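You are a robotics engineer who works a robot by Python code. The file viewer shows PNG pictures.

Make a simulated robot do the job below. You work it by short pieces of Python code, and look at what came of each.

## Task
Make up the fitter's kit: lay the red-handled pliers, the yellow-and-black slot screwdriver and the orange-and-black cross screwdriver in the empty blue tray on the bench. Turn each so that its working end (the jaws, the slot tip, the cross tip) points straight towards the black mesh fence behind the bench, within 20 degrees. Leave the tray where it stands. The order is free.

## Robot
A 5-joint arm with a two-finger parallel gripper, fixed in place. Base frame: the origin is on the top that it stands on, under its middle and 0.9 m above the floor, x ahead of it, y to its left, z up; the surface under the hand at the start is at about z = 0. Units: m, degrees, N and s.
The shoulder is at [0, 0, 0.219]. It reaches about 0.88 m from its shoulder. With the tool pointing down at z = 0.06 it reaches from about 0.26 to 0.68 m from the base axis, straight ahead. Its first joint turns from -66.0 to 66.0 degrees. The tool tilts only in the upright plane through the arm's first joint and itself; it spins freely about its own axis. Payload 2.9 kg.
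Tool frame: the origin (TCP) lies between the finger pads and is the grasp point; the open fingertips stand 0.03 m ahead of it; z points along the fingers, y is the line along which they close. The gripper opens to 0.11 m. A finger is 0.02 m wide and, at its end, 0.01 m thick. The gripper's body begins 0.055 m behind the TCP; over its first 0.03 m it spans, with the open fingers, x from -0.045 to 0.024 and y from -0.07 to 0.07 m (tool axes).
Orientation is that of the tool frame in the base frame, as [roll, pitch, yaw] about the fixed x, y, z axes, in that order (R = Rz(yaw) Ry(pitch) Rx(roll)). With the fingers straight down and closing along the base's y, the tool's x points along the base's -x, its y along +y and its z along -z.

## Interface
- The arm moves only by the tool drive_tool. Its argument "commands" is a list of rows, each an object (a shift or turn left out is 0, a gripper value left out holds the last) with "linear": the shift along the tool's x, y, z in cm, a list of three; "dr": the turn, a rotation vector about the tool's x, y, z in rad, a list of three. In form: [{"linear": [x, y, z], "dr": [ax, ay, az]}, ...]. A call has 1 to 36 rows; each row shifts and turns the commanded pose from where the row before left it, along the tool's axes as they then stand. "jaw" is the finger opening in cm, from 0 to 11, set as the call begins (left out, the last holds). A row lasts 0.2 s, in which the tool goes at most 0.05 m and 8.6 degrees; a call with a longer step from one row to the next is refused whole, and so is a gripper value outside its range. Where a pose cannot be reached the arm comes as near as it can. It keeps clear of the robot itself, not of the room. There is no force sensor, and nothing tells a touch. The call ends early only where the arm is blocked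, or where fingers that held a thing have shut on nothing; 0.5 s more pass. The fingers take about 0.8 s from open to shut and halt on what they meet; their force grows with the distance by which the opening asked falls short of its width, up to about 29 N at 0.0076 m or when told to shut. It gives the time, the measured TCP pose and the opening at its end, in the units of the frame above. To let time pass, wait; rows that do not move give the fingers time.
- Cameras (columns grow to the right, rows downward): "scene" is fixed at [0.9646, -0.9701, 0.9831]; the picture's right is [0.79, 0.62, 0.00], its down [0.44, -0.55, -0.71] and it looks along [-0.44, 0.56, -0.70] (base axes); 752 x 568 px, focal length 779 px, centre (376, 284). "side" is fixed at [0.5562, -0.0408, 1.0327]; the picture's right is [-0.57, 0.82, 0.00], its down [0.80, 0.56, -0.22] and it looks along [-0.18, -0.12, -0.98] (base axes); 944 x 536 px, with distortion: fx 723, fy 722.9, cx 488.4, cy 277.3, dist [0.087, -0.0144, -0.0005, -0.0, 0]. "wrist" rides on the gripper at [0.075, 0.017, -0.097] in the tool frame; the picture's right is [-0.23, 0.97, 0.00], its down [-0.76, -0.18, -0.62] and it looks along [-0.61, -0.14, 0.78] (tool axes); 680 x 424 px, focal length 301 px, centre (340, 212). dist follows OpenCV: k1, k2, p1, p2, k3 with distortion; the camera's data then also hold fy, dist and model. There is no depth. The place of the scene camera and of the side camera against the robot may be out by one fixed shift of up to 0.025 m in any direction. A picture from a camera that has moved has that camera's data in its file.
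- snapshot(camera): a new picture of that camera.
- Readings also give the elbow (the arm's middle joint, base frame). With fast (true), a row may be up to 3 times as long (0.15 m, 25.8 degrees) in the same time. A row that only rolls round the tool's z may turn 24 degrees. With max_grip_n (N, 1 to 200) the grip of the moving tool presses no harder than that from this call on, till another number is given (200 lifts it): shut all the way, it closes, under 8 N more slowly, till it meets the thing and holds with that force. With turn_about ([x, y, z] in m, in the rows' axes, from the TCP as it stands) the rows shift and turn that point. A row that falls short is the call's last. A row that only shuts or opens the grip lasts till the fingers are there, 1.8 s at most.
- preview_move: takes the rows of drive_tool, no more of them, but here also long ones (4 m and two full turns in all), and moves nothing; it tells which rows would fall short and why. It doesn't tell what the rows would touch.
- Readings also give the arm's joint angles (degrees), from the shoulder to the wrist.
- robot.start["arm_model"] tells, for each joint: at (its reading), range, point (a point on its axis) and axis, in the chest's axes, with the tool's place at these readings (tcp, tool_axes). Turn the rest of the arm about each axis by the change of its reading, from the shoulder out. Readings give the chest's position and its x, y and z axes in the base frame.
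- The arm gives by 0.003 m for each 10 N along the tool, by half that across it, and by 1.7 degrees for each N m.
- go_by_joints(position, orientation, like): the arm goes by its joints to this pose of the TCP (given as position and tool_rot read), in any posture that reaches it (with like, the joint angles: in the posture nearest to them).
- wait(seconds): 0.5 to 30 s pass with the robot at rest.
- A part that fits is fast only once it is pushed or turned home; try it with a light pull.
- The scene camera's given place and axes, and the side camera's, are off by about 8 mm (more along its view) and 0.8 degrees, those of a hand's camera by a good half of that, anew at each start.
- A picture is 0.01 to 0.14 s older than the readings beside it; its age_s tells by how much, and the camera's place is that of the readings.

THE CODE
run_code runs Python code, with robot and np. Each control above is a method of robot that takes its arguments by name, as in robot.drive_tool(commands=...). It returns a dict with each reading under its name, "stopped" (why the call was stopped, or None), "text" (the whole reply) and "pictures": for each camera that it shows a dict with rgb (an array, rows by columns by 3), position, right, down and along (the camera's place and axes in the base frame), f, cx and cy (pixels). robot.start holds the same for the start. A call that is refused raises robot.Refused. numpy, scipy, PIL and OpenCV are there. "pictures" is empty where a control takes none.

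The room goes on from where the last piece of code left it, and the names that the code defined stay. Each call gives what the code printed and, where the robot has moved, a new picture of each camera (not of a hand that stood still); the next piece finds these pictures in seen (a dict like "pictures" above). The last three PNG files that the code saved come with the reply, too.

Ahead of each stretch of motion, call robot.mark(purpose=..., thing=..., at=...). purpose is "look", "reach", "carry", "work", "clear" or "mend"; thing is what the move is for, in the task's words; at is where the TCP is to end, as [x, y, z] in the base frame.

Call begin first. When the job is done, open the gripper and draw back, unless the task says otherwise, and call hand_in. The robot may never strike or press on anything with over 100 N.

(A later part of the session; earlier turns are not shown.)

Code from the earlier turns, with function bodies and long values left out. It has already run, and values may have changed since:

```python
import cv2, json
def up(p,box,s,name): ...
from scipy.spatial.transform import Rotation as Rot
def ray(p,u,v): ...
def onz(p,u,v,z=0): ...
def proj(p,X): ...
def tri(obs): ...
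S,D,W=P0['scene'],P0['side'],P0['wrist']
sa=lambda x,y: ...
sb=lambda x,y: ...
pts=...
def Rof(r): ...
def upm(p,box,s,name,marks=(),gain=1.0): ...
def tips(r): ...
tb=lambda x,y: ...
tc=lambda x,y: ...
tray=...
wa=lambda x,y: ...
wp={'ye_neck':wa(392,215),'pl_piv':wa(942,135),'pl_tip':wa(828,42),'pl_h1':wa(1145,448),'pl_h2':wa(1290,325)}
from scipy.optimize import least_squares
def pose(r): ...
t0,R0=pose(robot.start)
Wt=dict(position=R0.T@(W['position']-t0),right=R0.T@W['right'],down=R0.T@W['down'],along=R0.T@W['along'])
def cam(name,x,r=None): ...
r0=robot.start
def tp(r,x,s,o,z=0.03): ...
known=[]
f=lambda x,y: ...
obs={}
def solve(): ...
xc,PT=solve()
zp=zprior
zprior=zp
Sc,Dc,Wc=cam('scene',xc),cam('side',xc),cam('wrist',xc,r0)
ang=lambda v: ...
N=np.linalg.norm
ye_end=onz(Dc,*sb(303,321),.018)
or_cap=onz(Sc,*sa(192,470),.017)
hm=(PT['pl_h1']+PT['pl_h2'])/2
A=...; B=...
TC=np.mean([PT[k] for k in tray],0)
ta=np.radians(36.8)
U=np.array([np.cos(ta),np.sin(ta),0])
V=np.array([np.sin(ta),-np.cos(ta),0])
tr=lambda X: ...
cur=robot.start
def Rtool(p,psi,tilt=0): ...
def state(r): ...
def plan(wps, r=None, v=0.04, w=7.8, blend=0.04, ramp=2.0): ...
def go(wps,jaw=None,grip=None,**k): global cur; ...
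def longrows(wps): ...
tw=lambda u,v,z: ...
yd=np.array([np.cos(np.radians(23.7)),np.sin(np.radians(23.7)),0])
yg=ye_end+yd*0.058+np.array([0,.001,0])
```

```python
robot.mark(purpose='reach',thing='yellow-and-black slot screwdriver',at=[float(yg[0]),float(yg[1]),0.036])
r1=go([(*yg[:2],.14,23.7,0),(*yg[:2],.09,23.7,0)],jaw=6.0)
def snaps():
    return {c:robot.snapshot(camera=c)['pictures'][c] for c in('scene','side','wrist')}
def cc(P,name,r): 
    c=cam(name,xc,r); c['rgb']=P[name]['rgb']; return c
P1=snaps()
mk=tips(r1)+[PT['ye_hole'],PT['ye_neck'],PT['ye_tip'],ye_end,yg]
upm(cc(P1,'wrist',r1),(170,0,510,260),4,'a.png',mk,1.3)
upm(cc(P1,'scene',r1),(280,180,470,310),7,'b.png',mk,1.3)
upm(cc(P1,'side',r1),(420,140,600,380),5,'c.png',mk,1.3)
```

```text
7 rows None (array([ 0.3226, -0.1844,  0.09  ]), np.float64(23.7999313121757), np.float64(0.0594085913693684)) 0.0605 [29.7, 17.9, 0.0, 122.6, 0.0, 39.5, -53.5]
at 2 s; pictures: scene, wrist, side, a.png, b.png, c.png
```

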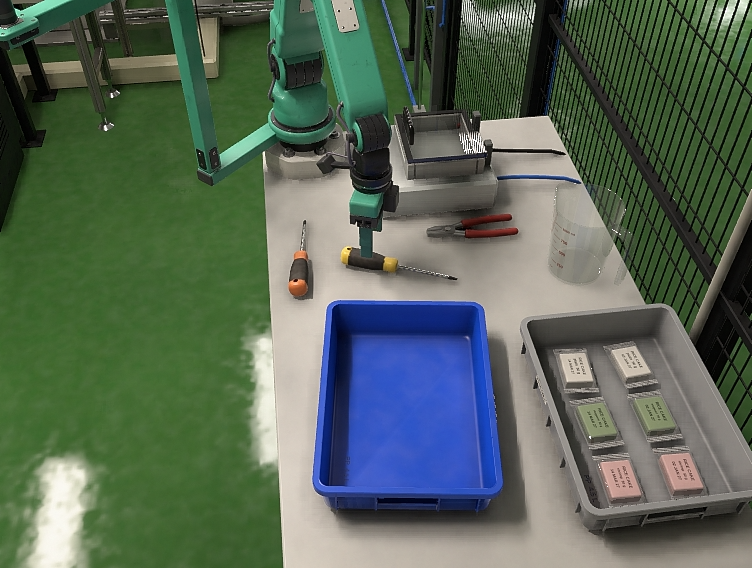

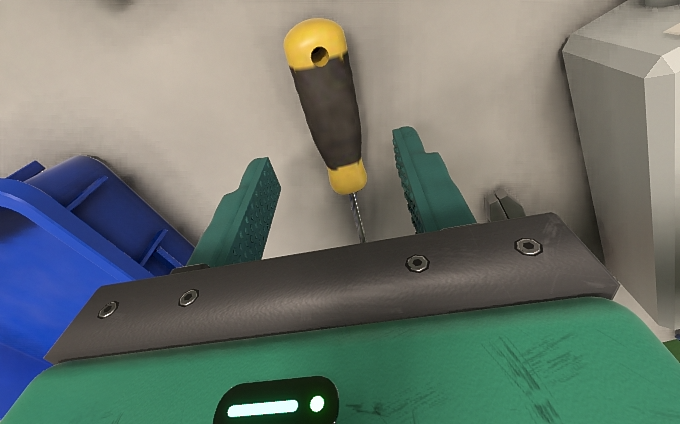

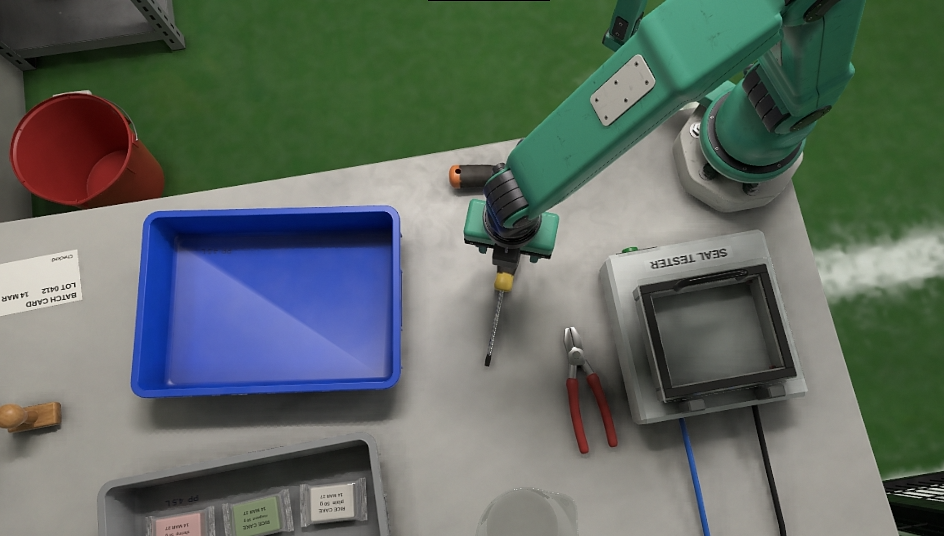

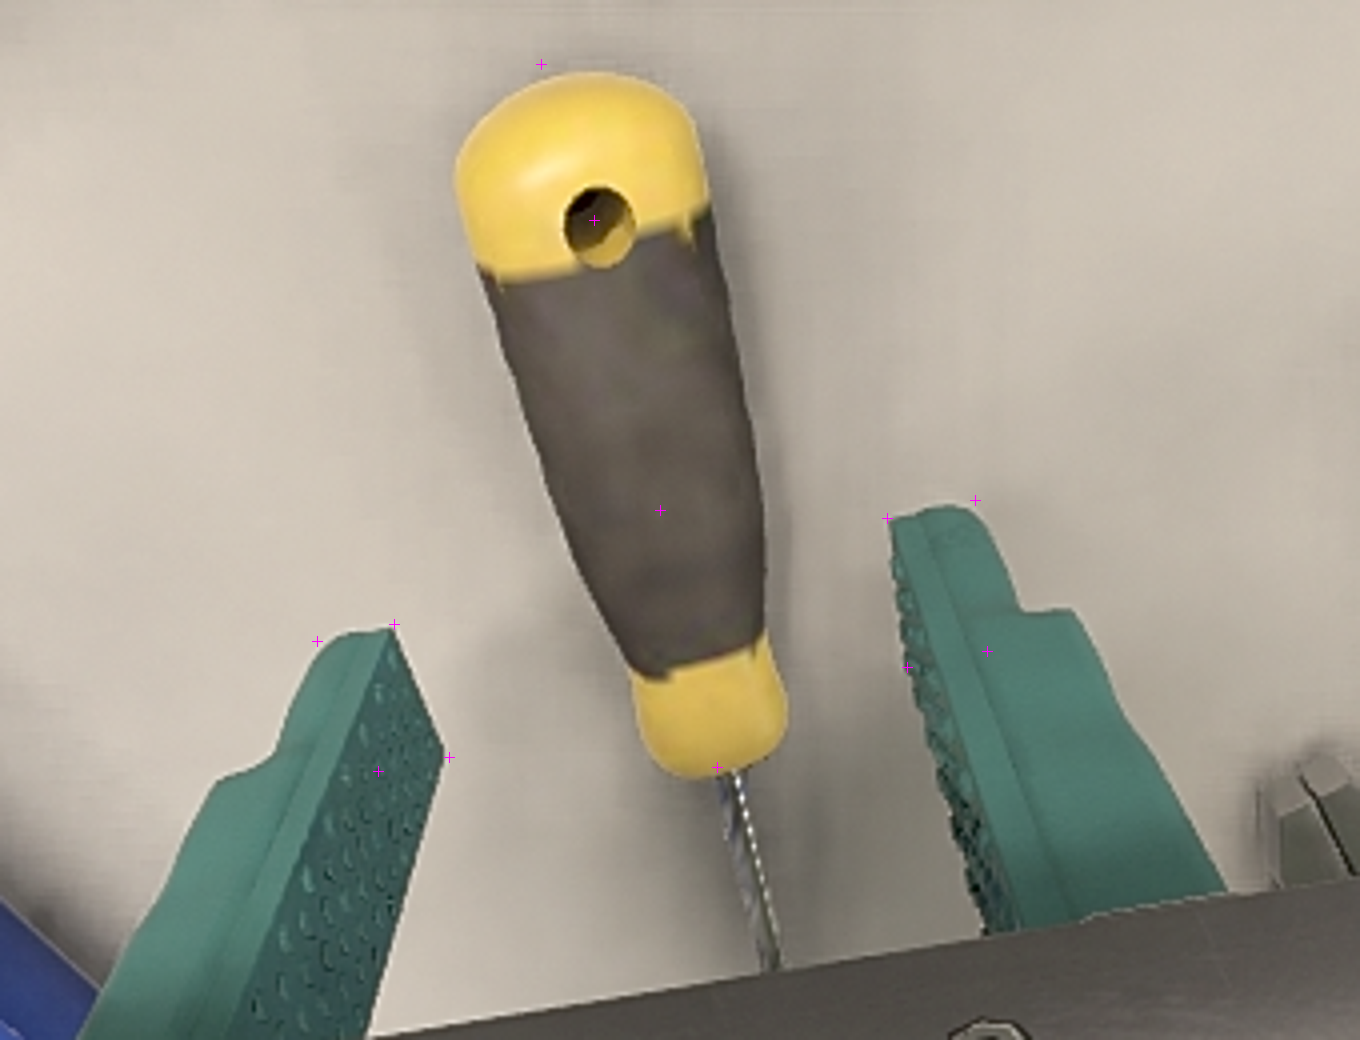

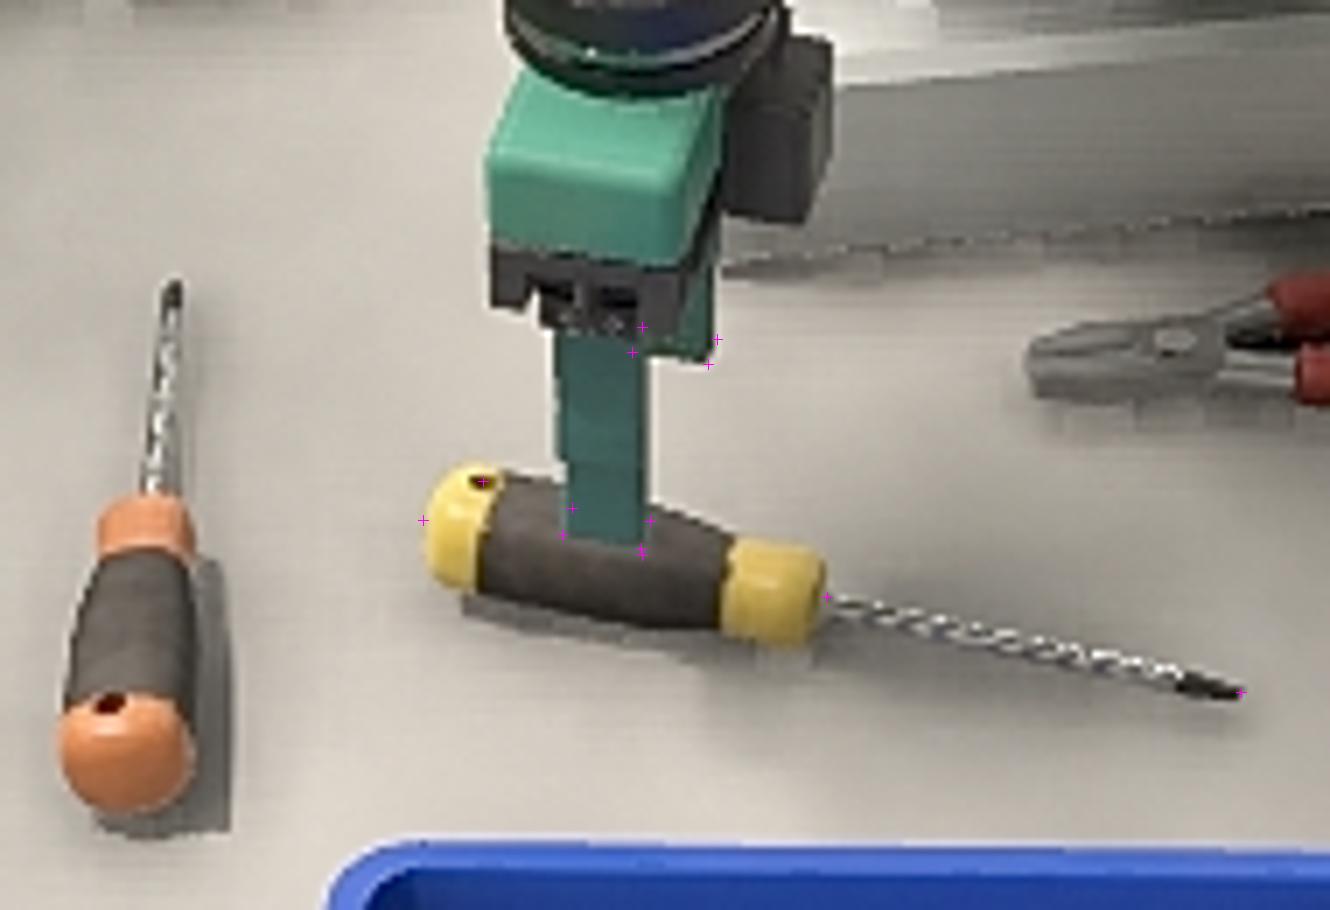

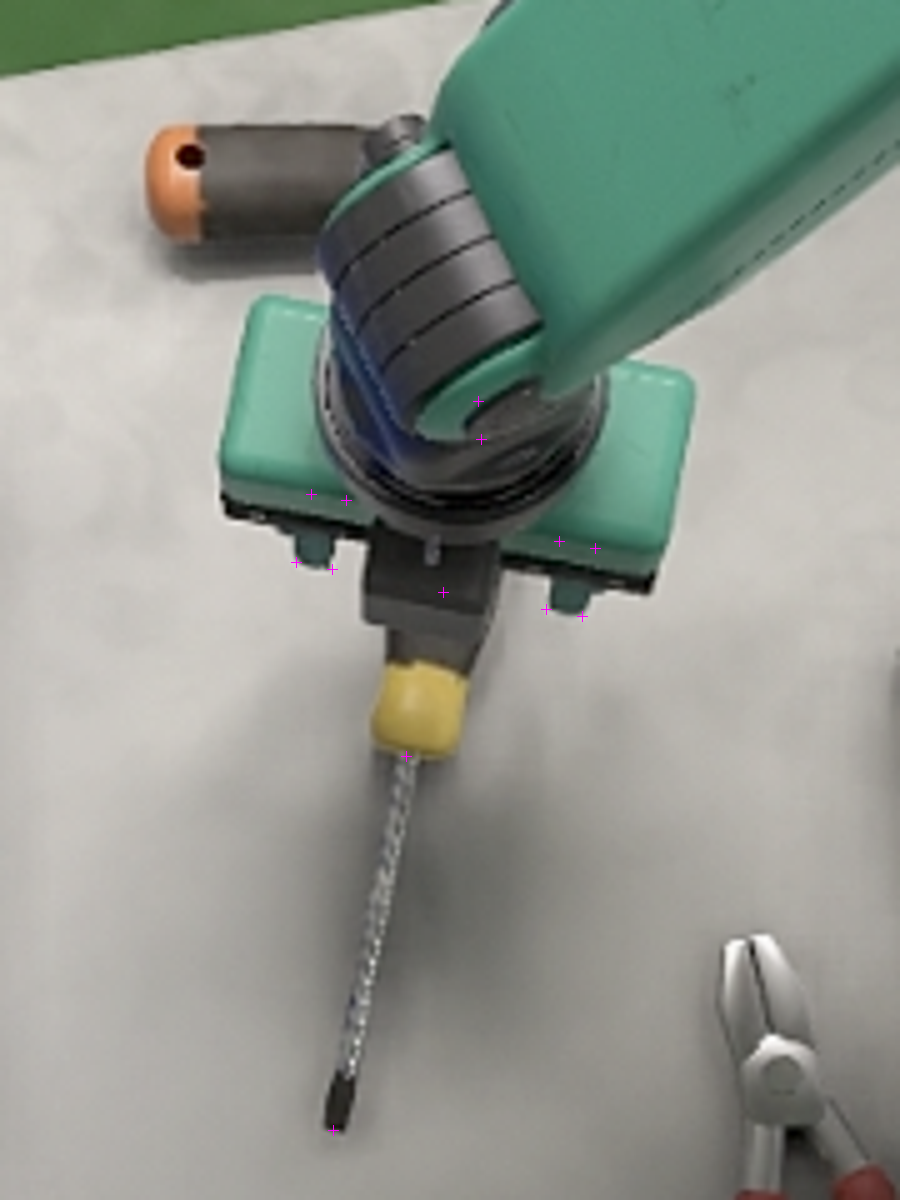

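```python
fw=lambda x,y:(170+x/4,y/4); fs=lambda x,y:(280+x/7,180+y/7); fd=lambda x,y:(420+x/5,140+y/5)
obs['ye_hole'].append(('wrist',r1,fw(600,227),1)); obs['ye_neck'].append(('wrist',r1,fw(728,768),1.5)); obs['pl_tip'].append(('wrist',r1,fw(1302,778),2))
obs['or_hole']=[('scene',r1,fs(110,703),1),('side',r1,fd(191,156),1)]
for a,uv in [((1,-1,0),(391,627)),((-1,-1,0),(445,753)),((1,1,0),(889,519))]: known.append(('wrist',r1,tp(r1,*a),fw(*uv),1.5))
for a,uv in [((-1,-1,.5),(314,566)),((-1,1,.5),(567,613))]: known.append(('side',r1,tp(r1,*a),fd(*uv),1))
for a,uv in [((0,-1,1),(606,543)),((-1,1,0),(708,361))]: known.append(('scene',r1,tp(r1,*a),fs(*uv),1))
xc,PT=solve()
Sc,Dc=cam('scene',xc),cam('side',xc)
ye_end=onz(Dc,*sb(303,321),.018)
yg=(onz(Dc,*sb(232,460),.017)+onz(Dc,*sb(322,478),.017))/2+yd*.002; print(yg,ye_end)
assert N(yg[:2]-np.array(cur['position'][:2]))<.005
robot.mark(purpose='reach',thing='yellow-and-black slot screwdriver',at=[float(yg[0]),float(yg[1]),0.035])
go([(*yg[:2],.035,23.7,0)],v=.025)
cur=robot.drive_tool(commands=[dict(linear=[0,0,0],dr=[0,0,0])],jaw=0); print(cur['text']); r2=cur
```

```text
cost 12.457780496123746 141 max 1.2888333621353922
[-0.8122 -1.0949  0.0974 -0.1738 -0.0326  0.2544 -0.7922 -0.7482 -0.8508
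 -0.2323 -0.5149 -0.2057 -0.2414 -0.4186  0.2796 -1.2105  0.4416 -1.525
  0.0892  0.6182 -0.2986]
or_tip [ 0.1455 -0.1664  0.0056] [0.0022 0.0017 0.0036]
or_neck [ 0.2093 -0.2458  0.0166] [0.0018 0.0015 0.0025]
ye_tip [ 0.4671 -0.1216  0.007 ] [0.0015 0.0016 0.0031]
ye_neck [ 0.3683 -0.1646  0.0157] [0.001  0.0009 0.0016]
ye_hole [ 0.2829 -0.1985  0.0325] [0.0006 0.0005 0.0021]
pl_piv [ 0.3824 -0.0273  0.0149] [0.0013 0.0016 0.0026]
pl_tip [ 0.3548 -0.057   0.0109] [0.0011 0.0013 0.002 ]
pl_h1 [0.4868 0.0561 0.0083] [0.0016 0.0019 0.0023]
pl_h2 [0.4567 0.0837 0.0086] [0.0016 0.0019 0.0023]
t1 [ 0.3708 -0.3485  0.0698] [0.0012 0.0012 0.0022]
t2 [ 0.5584 -0.2085  0.0708] [0.0015 0.0015 0.0025]
t3 [ 0.7554 -0.4717  0.073 ] [0.0024 0.0023 0.0032]
t4 [ 0.5681 -0.6113  0.0695] [0.0023 0.0022 0.0031]
or_hole [ 0.2598 -0.3176  0.0311] [0.0018 0.0015 0.0029]
[ 0.3225 -0.1835  0.017 ] [ 0.2696 -0.2081  0.018 ]
4 rows stopped in row 4: the arm was blocked; the commanded pose is now the measured one (array([ 0.3213, -0.1804,  0.0524]), np.float64(23.985913137162957), np.float64(-1.6996255387187964)) 0.0606 [29.2, 23.2, 0.0, 123.1, 0.0, 35.4, -53.2]
clock: 4.6
position: [0.323, -0.1803, 0.0571]
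tool_rot: [179.2, -0.6, -156.0]
finger_gap: 0.0001
joint angles: [29.2, 22.6, 0.0, 123.1, 0.0, 35.4, -53.3]
elbow: [0.1394, -0.0763, 0.5234]
joints allow a turn about the tool's z of: [220.0, -110.0]
chest position: [-0.0002, -0.0002, 0.2193]
chest axes: [[1.0, 0.0, 0.0001], [0.0, 1.0, -0.0001], [-0.0001, 0.0001, 1.0]]
at 5 s; pictures: scene, wrist, side
```

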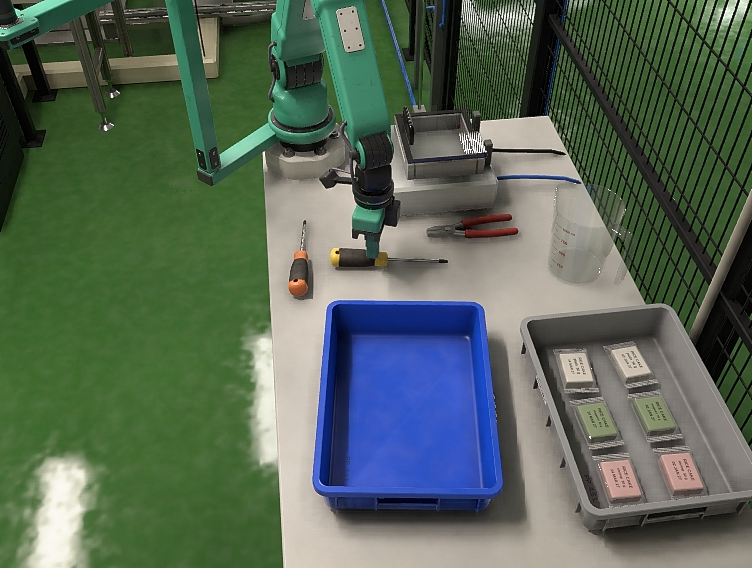

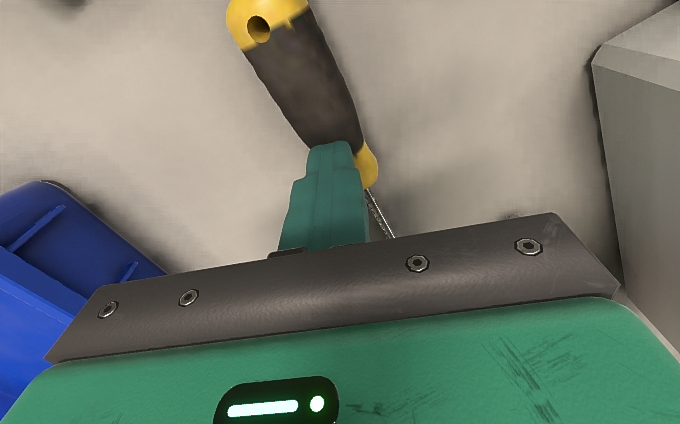

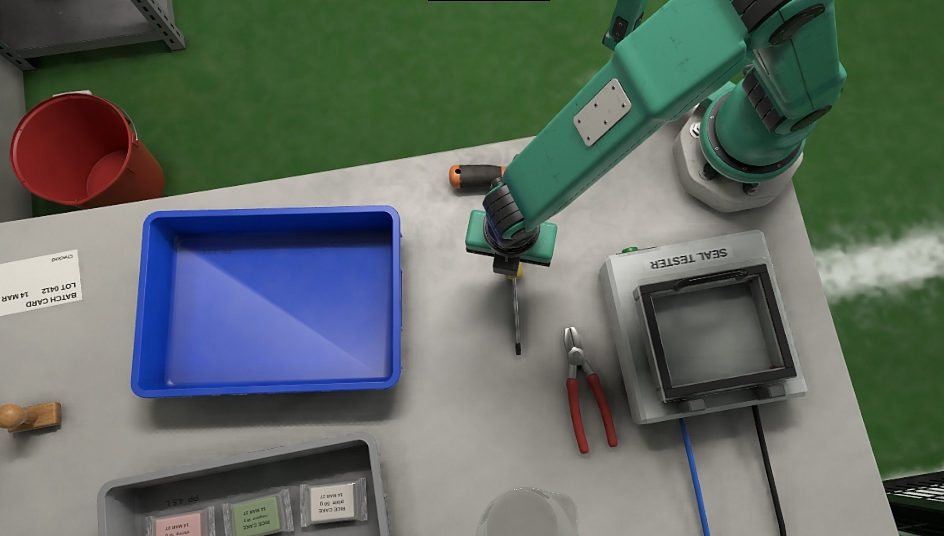

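```python
print(r2['pictures'].keys(), r2['stopped'])
sn=robot.snapshot(camera='wrist'); print(sn['text'])
P2=snaps()
mk=tips(r2)
upm(cc(P2,'wrist',r2),(170,0,510,260),4,'a.png',mk,1.3)
upm(cc(P2,'scene',r2),(280,180,470,310),7,'b.png',mk,1.3)
upm(cc(P2,'side',r2),(420,140,600,380),5,'c.png',mk,1.3)
print(plan([(*yg[:2],.035,23.7,0)],r=r1,v=.025)); print(r1['text'])
```

```text
dict_keys([]) None
taken
([{'linear': [-0.002335725364575823, 0.012575779518548446, 0.8205698425357901], 'dr': [0.0007096387397458638, 0.0012209452608950826, 0.0002607926544368475]}, {'linear': [-0.00783995329773289, 0.0309410153999724, 1.929418398751869], 'dr': [-0.0002926166626319938, 0.00021606571016165324, 0.000611852350313162]}, {'linear': [-0.008238075135065907, 0.030381353034875228, 1.9294256337702573], 'dr': [-0.00029219634652039424, 0.00021663340147587743, 0.0006118522249032225]}, {'linear': [-0.0036734773535225355, 0.012683235780898961, 0.8205632903176625], 'dr': [-0.00012413966882206392, 9.230345961020245e-05, 0.00026021300618378696]}], array([[ 0.3226, -0.1843,  0.0818, 23.785 ,  0.0505],
       [ 0.3225, -0.184 ,  0.0625, 23.75  ,  0.0297],
       [ 0.3225, -0.1837,  0.0432, 23.7149,  0.0089],
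       [ 0.3225, -0.1835,  0.035 , 23.7   ,  0.    ]]))
clock: 1.9
position: [0.3226, -0.1844, 0.09]
tool_rot: [-180.0, 0.1, -156.2]
finger_gap: 0.0605
joint angles: [29.7, 17.9, 0.0, 122.6, 0.0, 39.5, -53.5]
elbow: [0.1144, -0.0649, 0.5318]
joints allow a turn about the tool's z of: [220.0, -110.0]
chest position: [-0.0002, -0.0002, 0.2193]
chest axes: [[1.0, 0.0, 0.0], [0.0, 1.0, 0.0], [0.0, 0.0, 1.0]]
at 5 s; pictures: a.png, b.png, c.png
```

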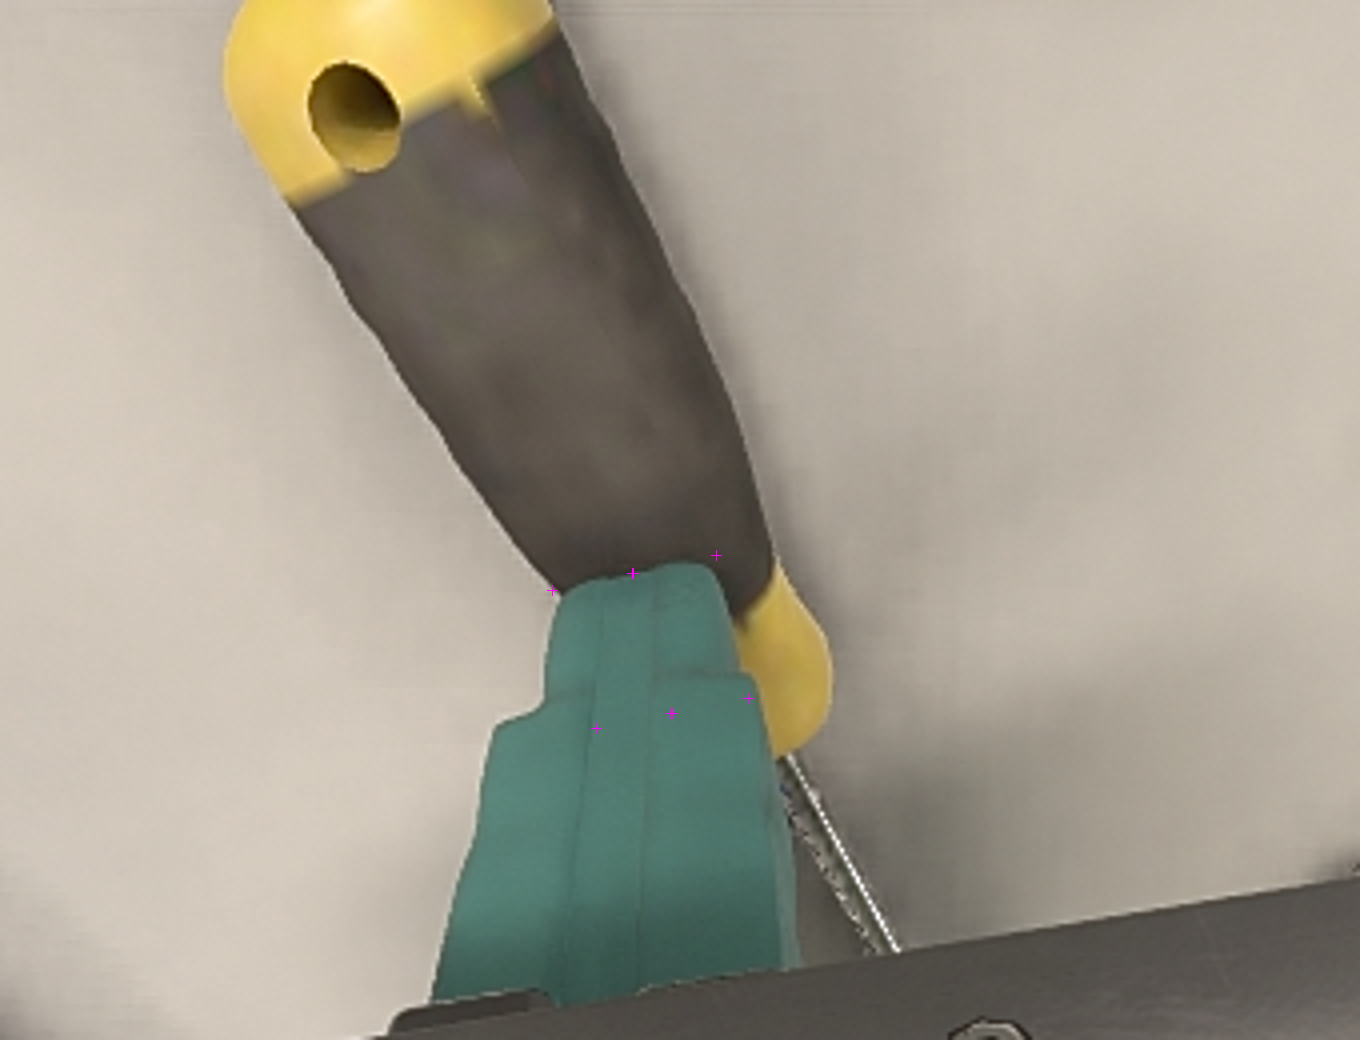

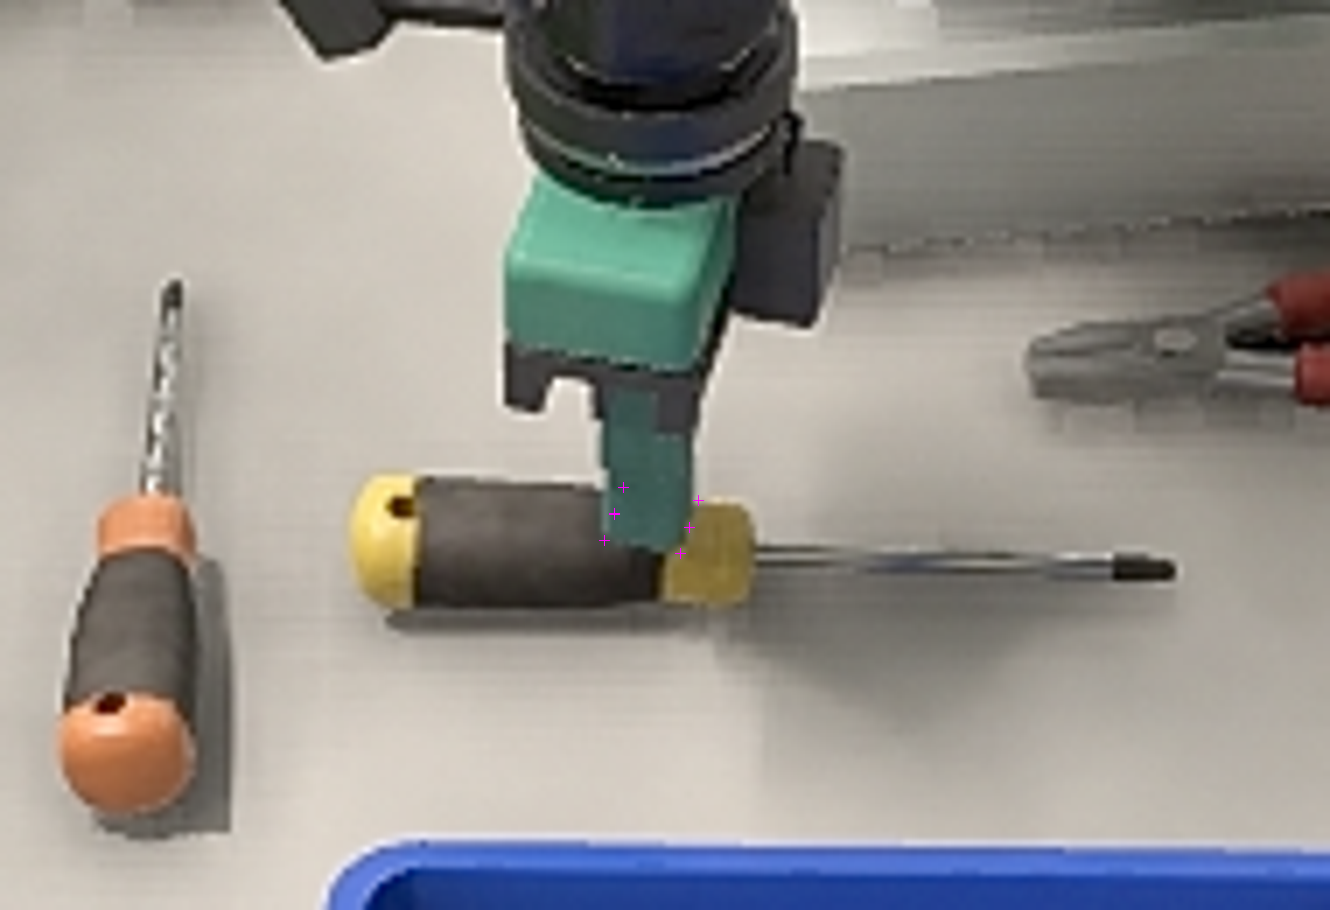

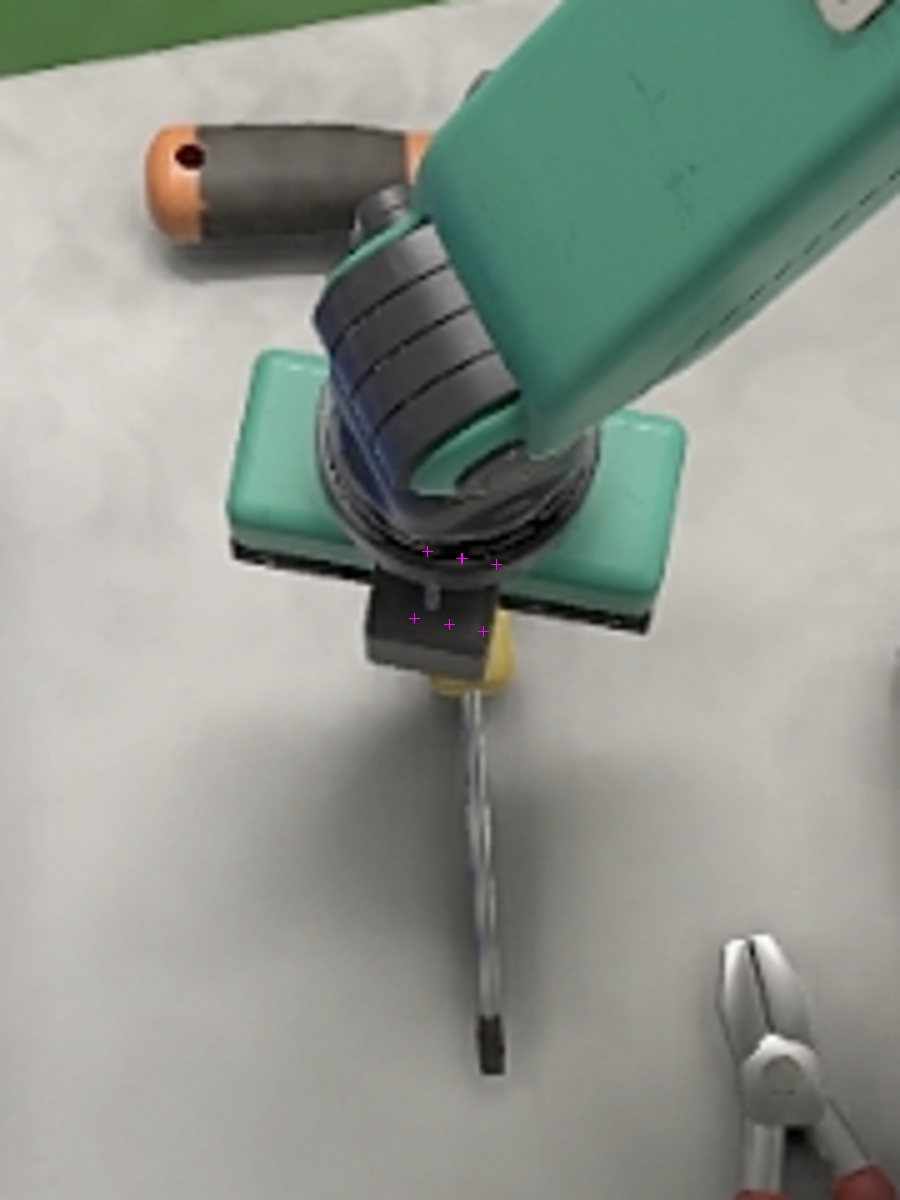

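```python
W2=cam('wrist',xc,r2)
yt,e1=tri([(Sc,*fs(1175,570)),(Dc,*fd(493,1074))]); yn,e2=tri([(Sc,*fs(755,555)),(Dc,*fd(471,693)),(W2,*fw(775,750))]); yh,e3=tri([(Sc,*fs(402,506)),(W2,*fw(354,117))])
print(yt,e1,yn,e2,yh,e3,ang(yt-yn),N(yt-yn))
ya=ang(yt-yn); yd=np.array([np.cos(np.radians(ya)),np.sin(np.radians(ya)),0]); yg=yn-yd*.05; print(yg)
assert N(yg[:2]-np.array(cur['position'][:2]))<.04 and 28<ya<45
robot.mark(purpose='mend',thing='yellow-and-black slot screwdriver',at=[float(yg[0]),float(yg[1]),0.08])
r3=go([(0.323,-0.1803,.078,26,0),(*yg[:2],.08,ya,0)],jaw=7.0,v=.02,blend=.01)
P3=snaps()
mk=tips(r3)+[yt,yn,yh,yg]
upm(cc(P3,'wrist',r3),(170,0,510,260),4,'a.png',mk+[X*[1,1,0]+[0,0,.005] for X in tips(r3)],1.3)
upm(cc(P3,'scene',r3),(280,180,470,310),7,'b.png',mk,1.3)
upm(cc(P3,'side',r3),(420,140,600,380),5,'c.png',mk,1.3)
```

```text
[ 0.428  -0.0938  0.0062] [0.0001, 0.0001] [ 0.3422 -0.1603  0.0131] [0.0014, 0.0007, 0.0019] [ 0.2715 -0.2177  0.0308] [0.0006, 0.0006] 37.781739137213144 0.10880394113816987
[ 0.3027 -0.1909  0.0131]
4 rows None (array([ 0.3003, -0.1907,  0.0735]), np.float64(37.90002453582651), np.float64(0.09415696836591898)) 0.0701 [32.5, 18.1, 0.0, 126.0, 0.0, 36.0, -70.3]
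at 6 s; pictures: scene, wrist, side, a.png, b.png, c.png
```

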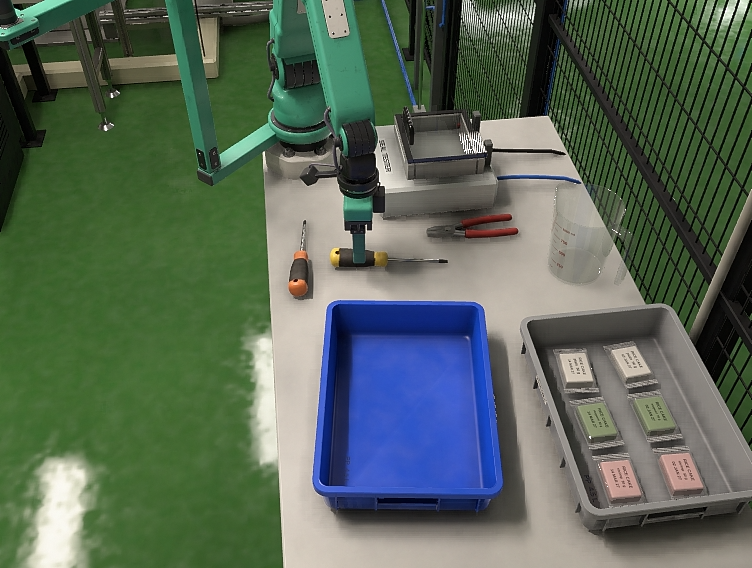

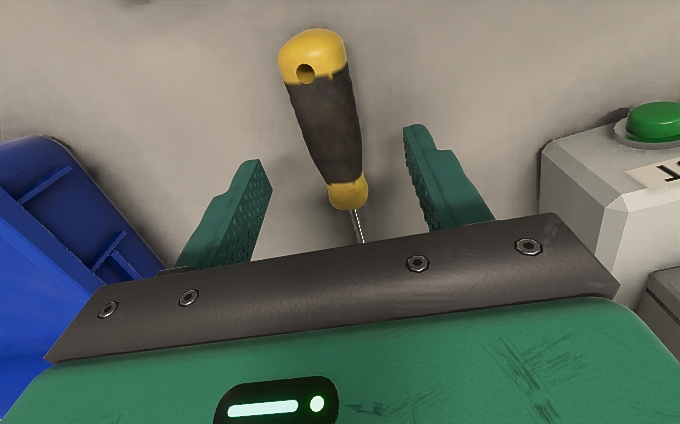

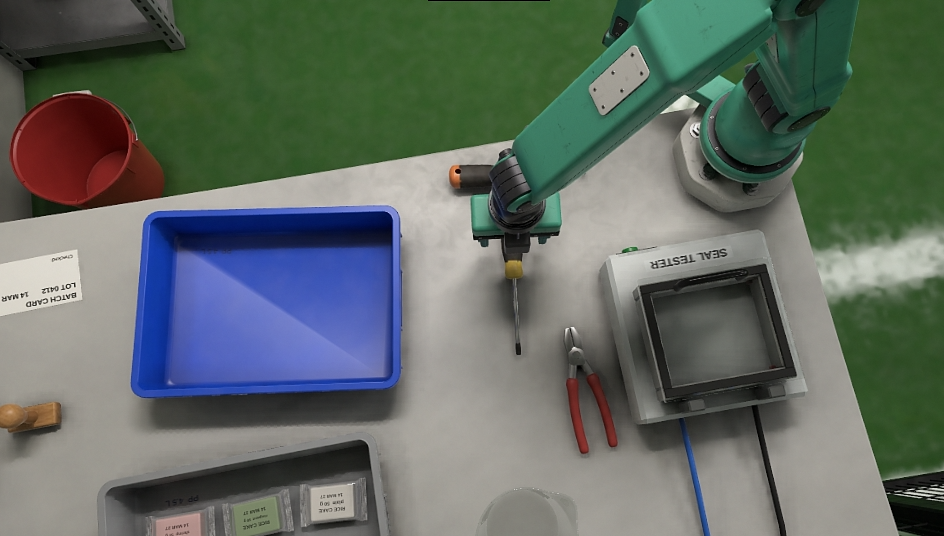

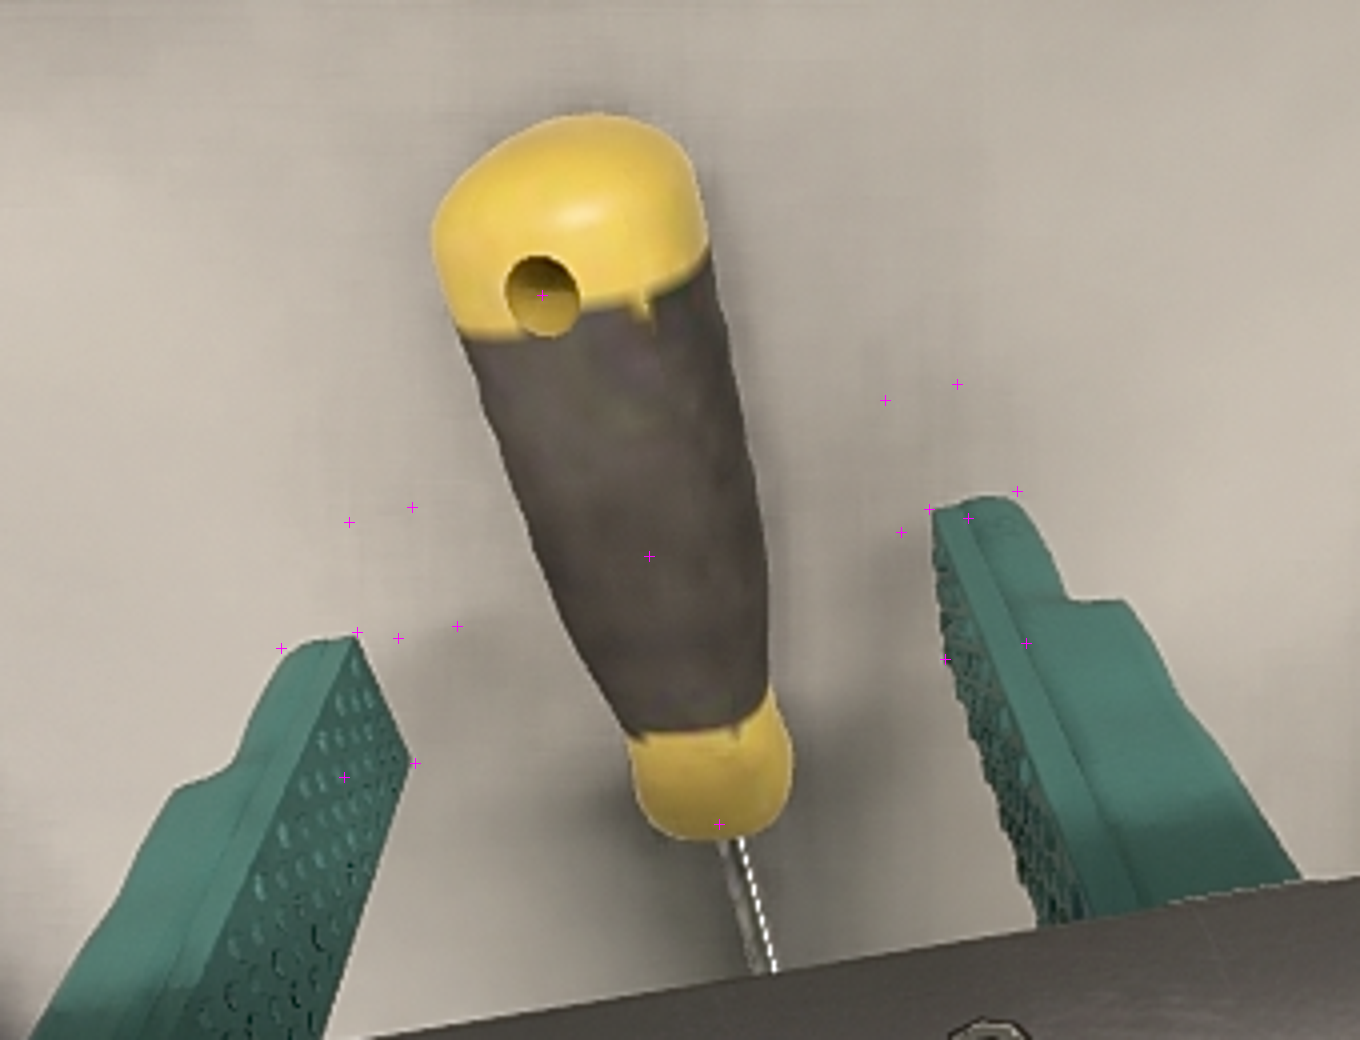

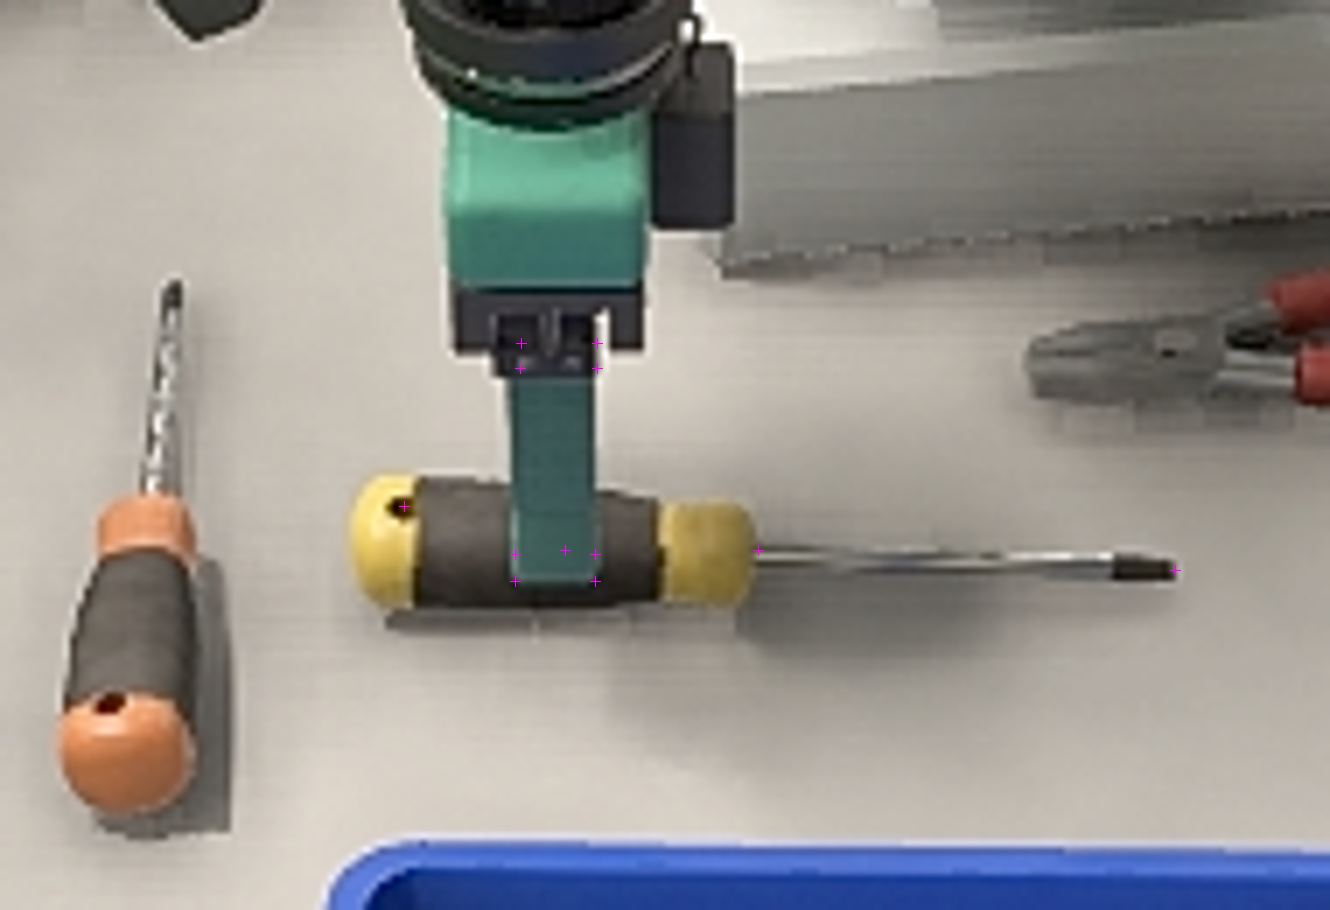

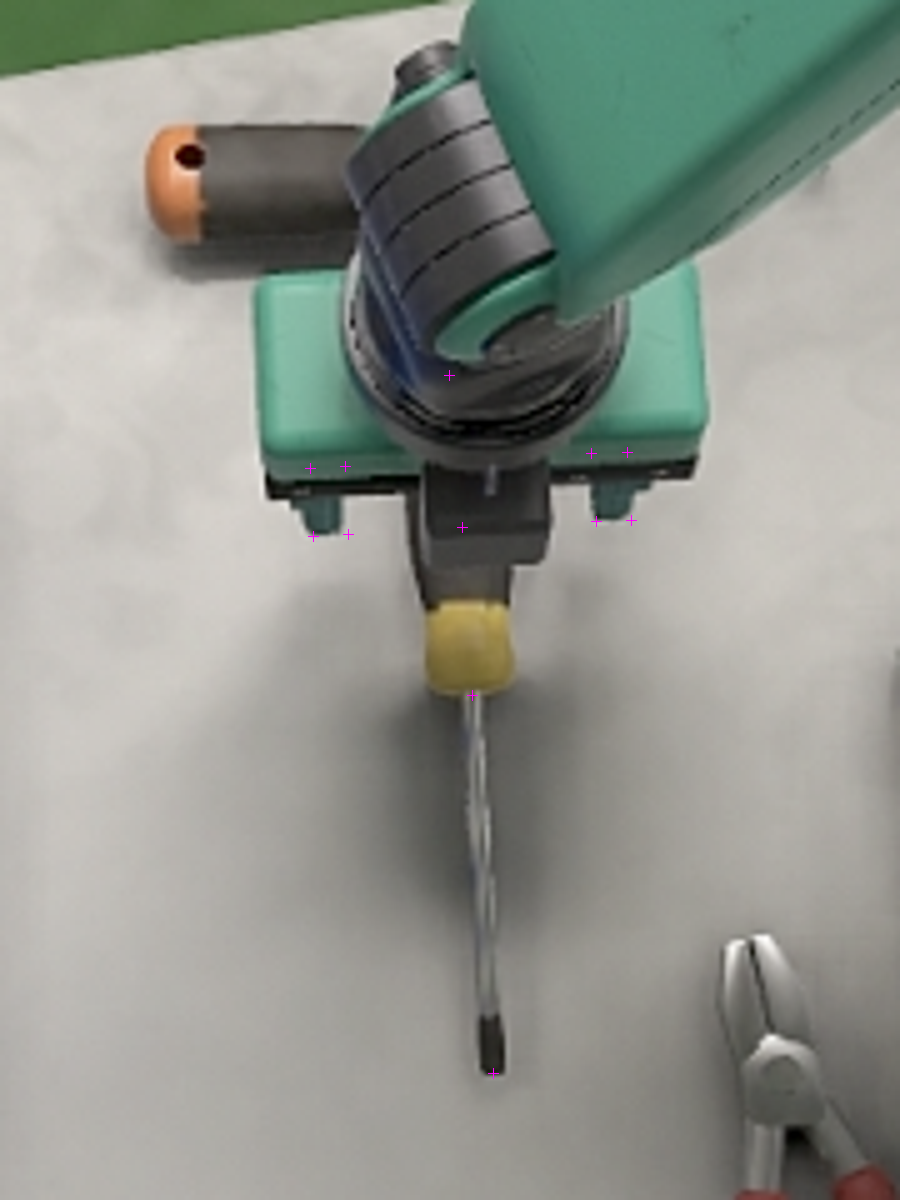

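```python
def blob(rgb,kind):
    h=cv2.cvtColor(rgb,cv2.COLOR_RGB2HSV).astype(int)
    m={'y':(h[...,0]>17)&(h[...,0]<33)&(h[...,1]>120)&(h[...,2]>90),'o':(h[...,0]>5)&(h[...,0]<16)&(h[...,1]>120)&(h[...,2]>90),'r':((h[...,0]<6)|(h[...,0]>172))&(h[...,1]>120)&(h[...,2]>50)}[kind]
    return m
def shut(**k):
    global cur
    cur=robot.drive_tool(commands=[dict(linear=[0,0,0],dr=[0,0,0])],jaw=0,**k); print('shut',cur['stopped'],state(cur),cur['finger_gap']); return cur
robot.mark(purpose='mend',thing='yellow-and-black slot screwdriver',at=[float(yg[0]),float(yg[1]),0.035])
r4=go([(*yg[:2],.035,ya,0)],v=.012)
P4=snaps()
def cen(P,box,kind):
    m=blob(P['scene']['rgb'],kind)[box[1]:box[3],box[0]:box[2]]; return np.argwhere(m).mean(0)
dd=cen(P4,(320,230,420,290),'y')-cen(P3,(320,230,420,290),'y'); print(dd)
if r4['stopped'] is None and N(dd)<4:
    r4=shut(); P4=snaps()
mk=tips(r4)+[yt,yn,yh]
upm(cc(P4,'wrist',r4),(170,0,510,260),4,'a.png',mk,1.3)
upm(cc(P4,'scene',r4),(280,180,470,310),7,'b.png',mk,1.3)
upm(cc(P4,'side',r4),(420,140,600,380),5,'c.png',mk,1.3)
```

```text
5 rows None (array([ 0.3029, -0.1918,  0.0356]), np.float64(37.80010870018757), np.float64(0.06008600327751021)) 0.0701 [32.3, 23.9, 0.0, 126.4, 0.0, 29.7, -70.1]
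[-1.0732 -7.0295]
at 7 s; pictures: scene, wrist, side, a.png, b.png, c.png
```

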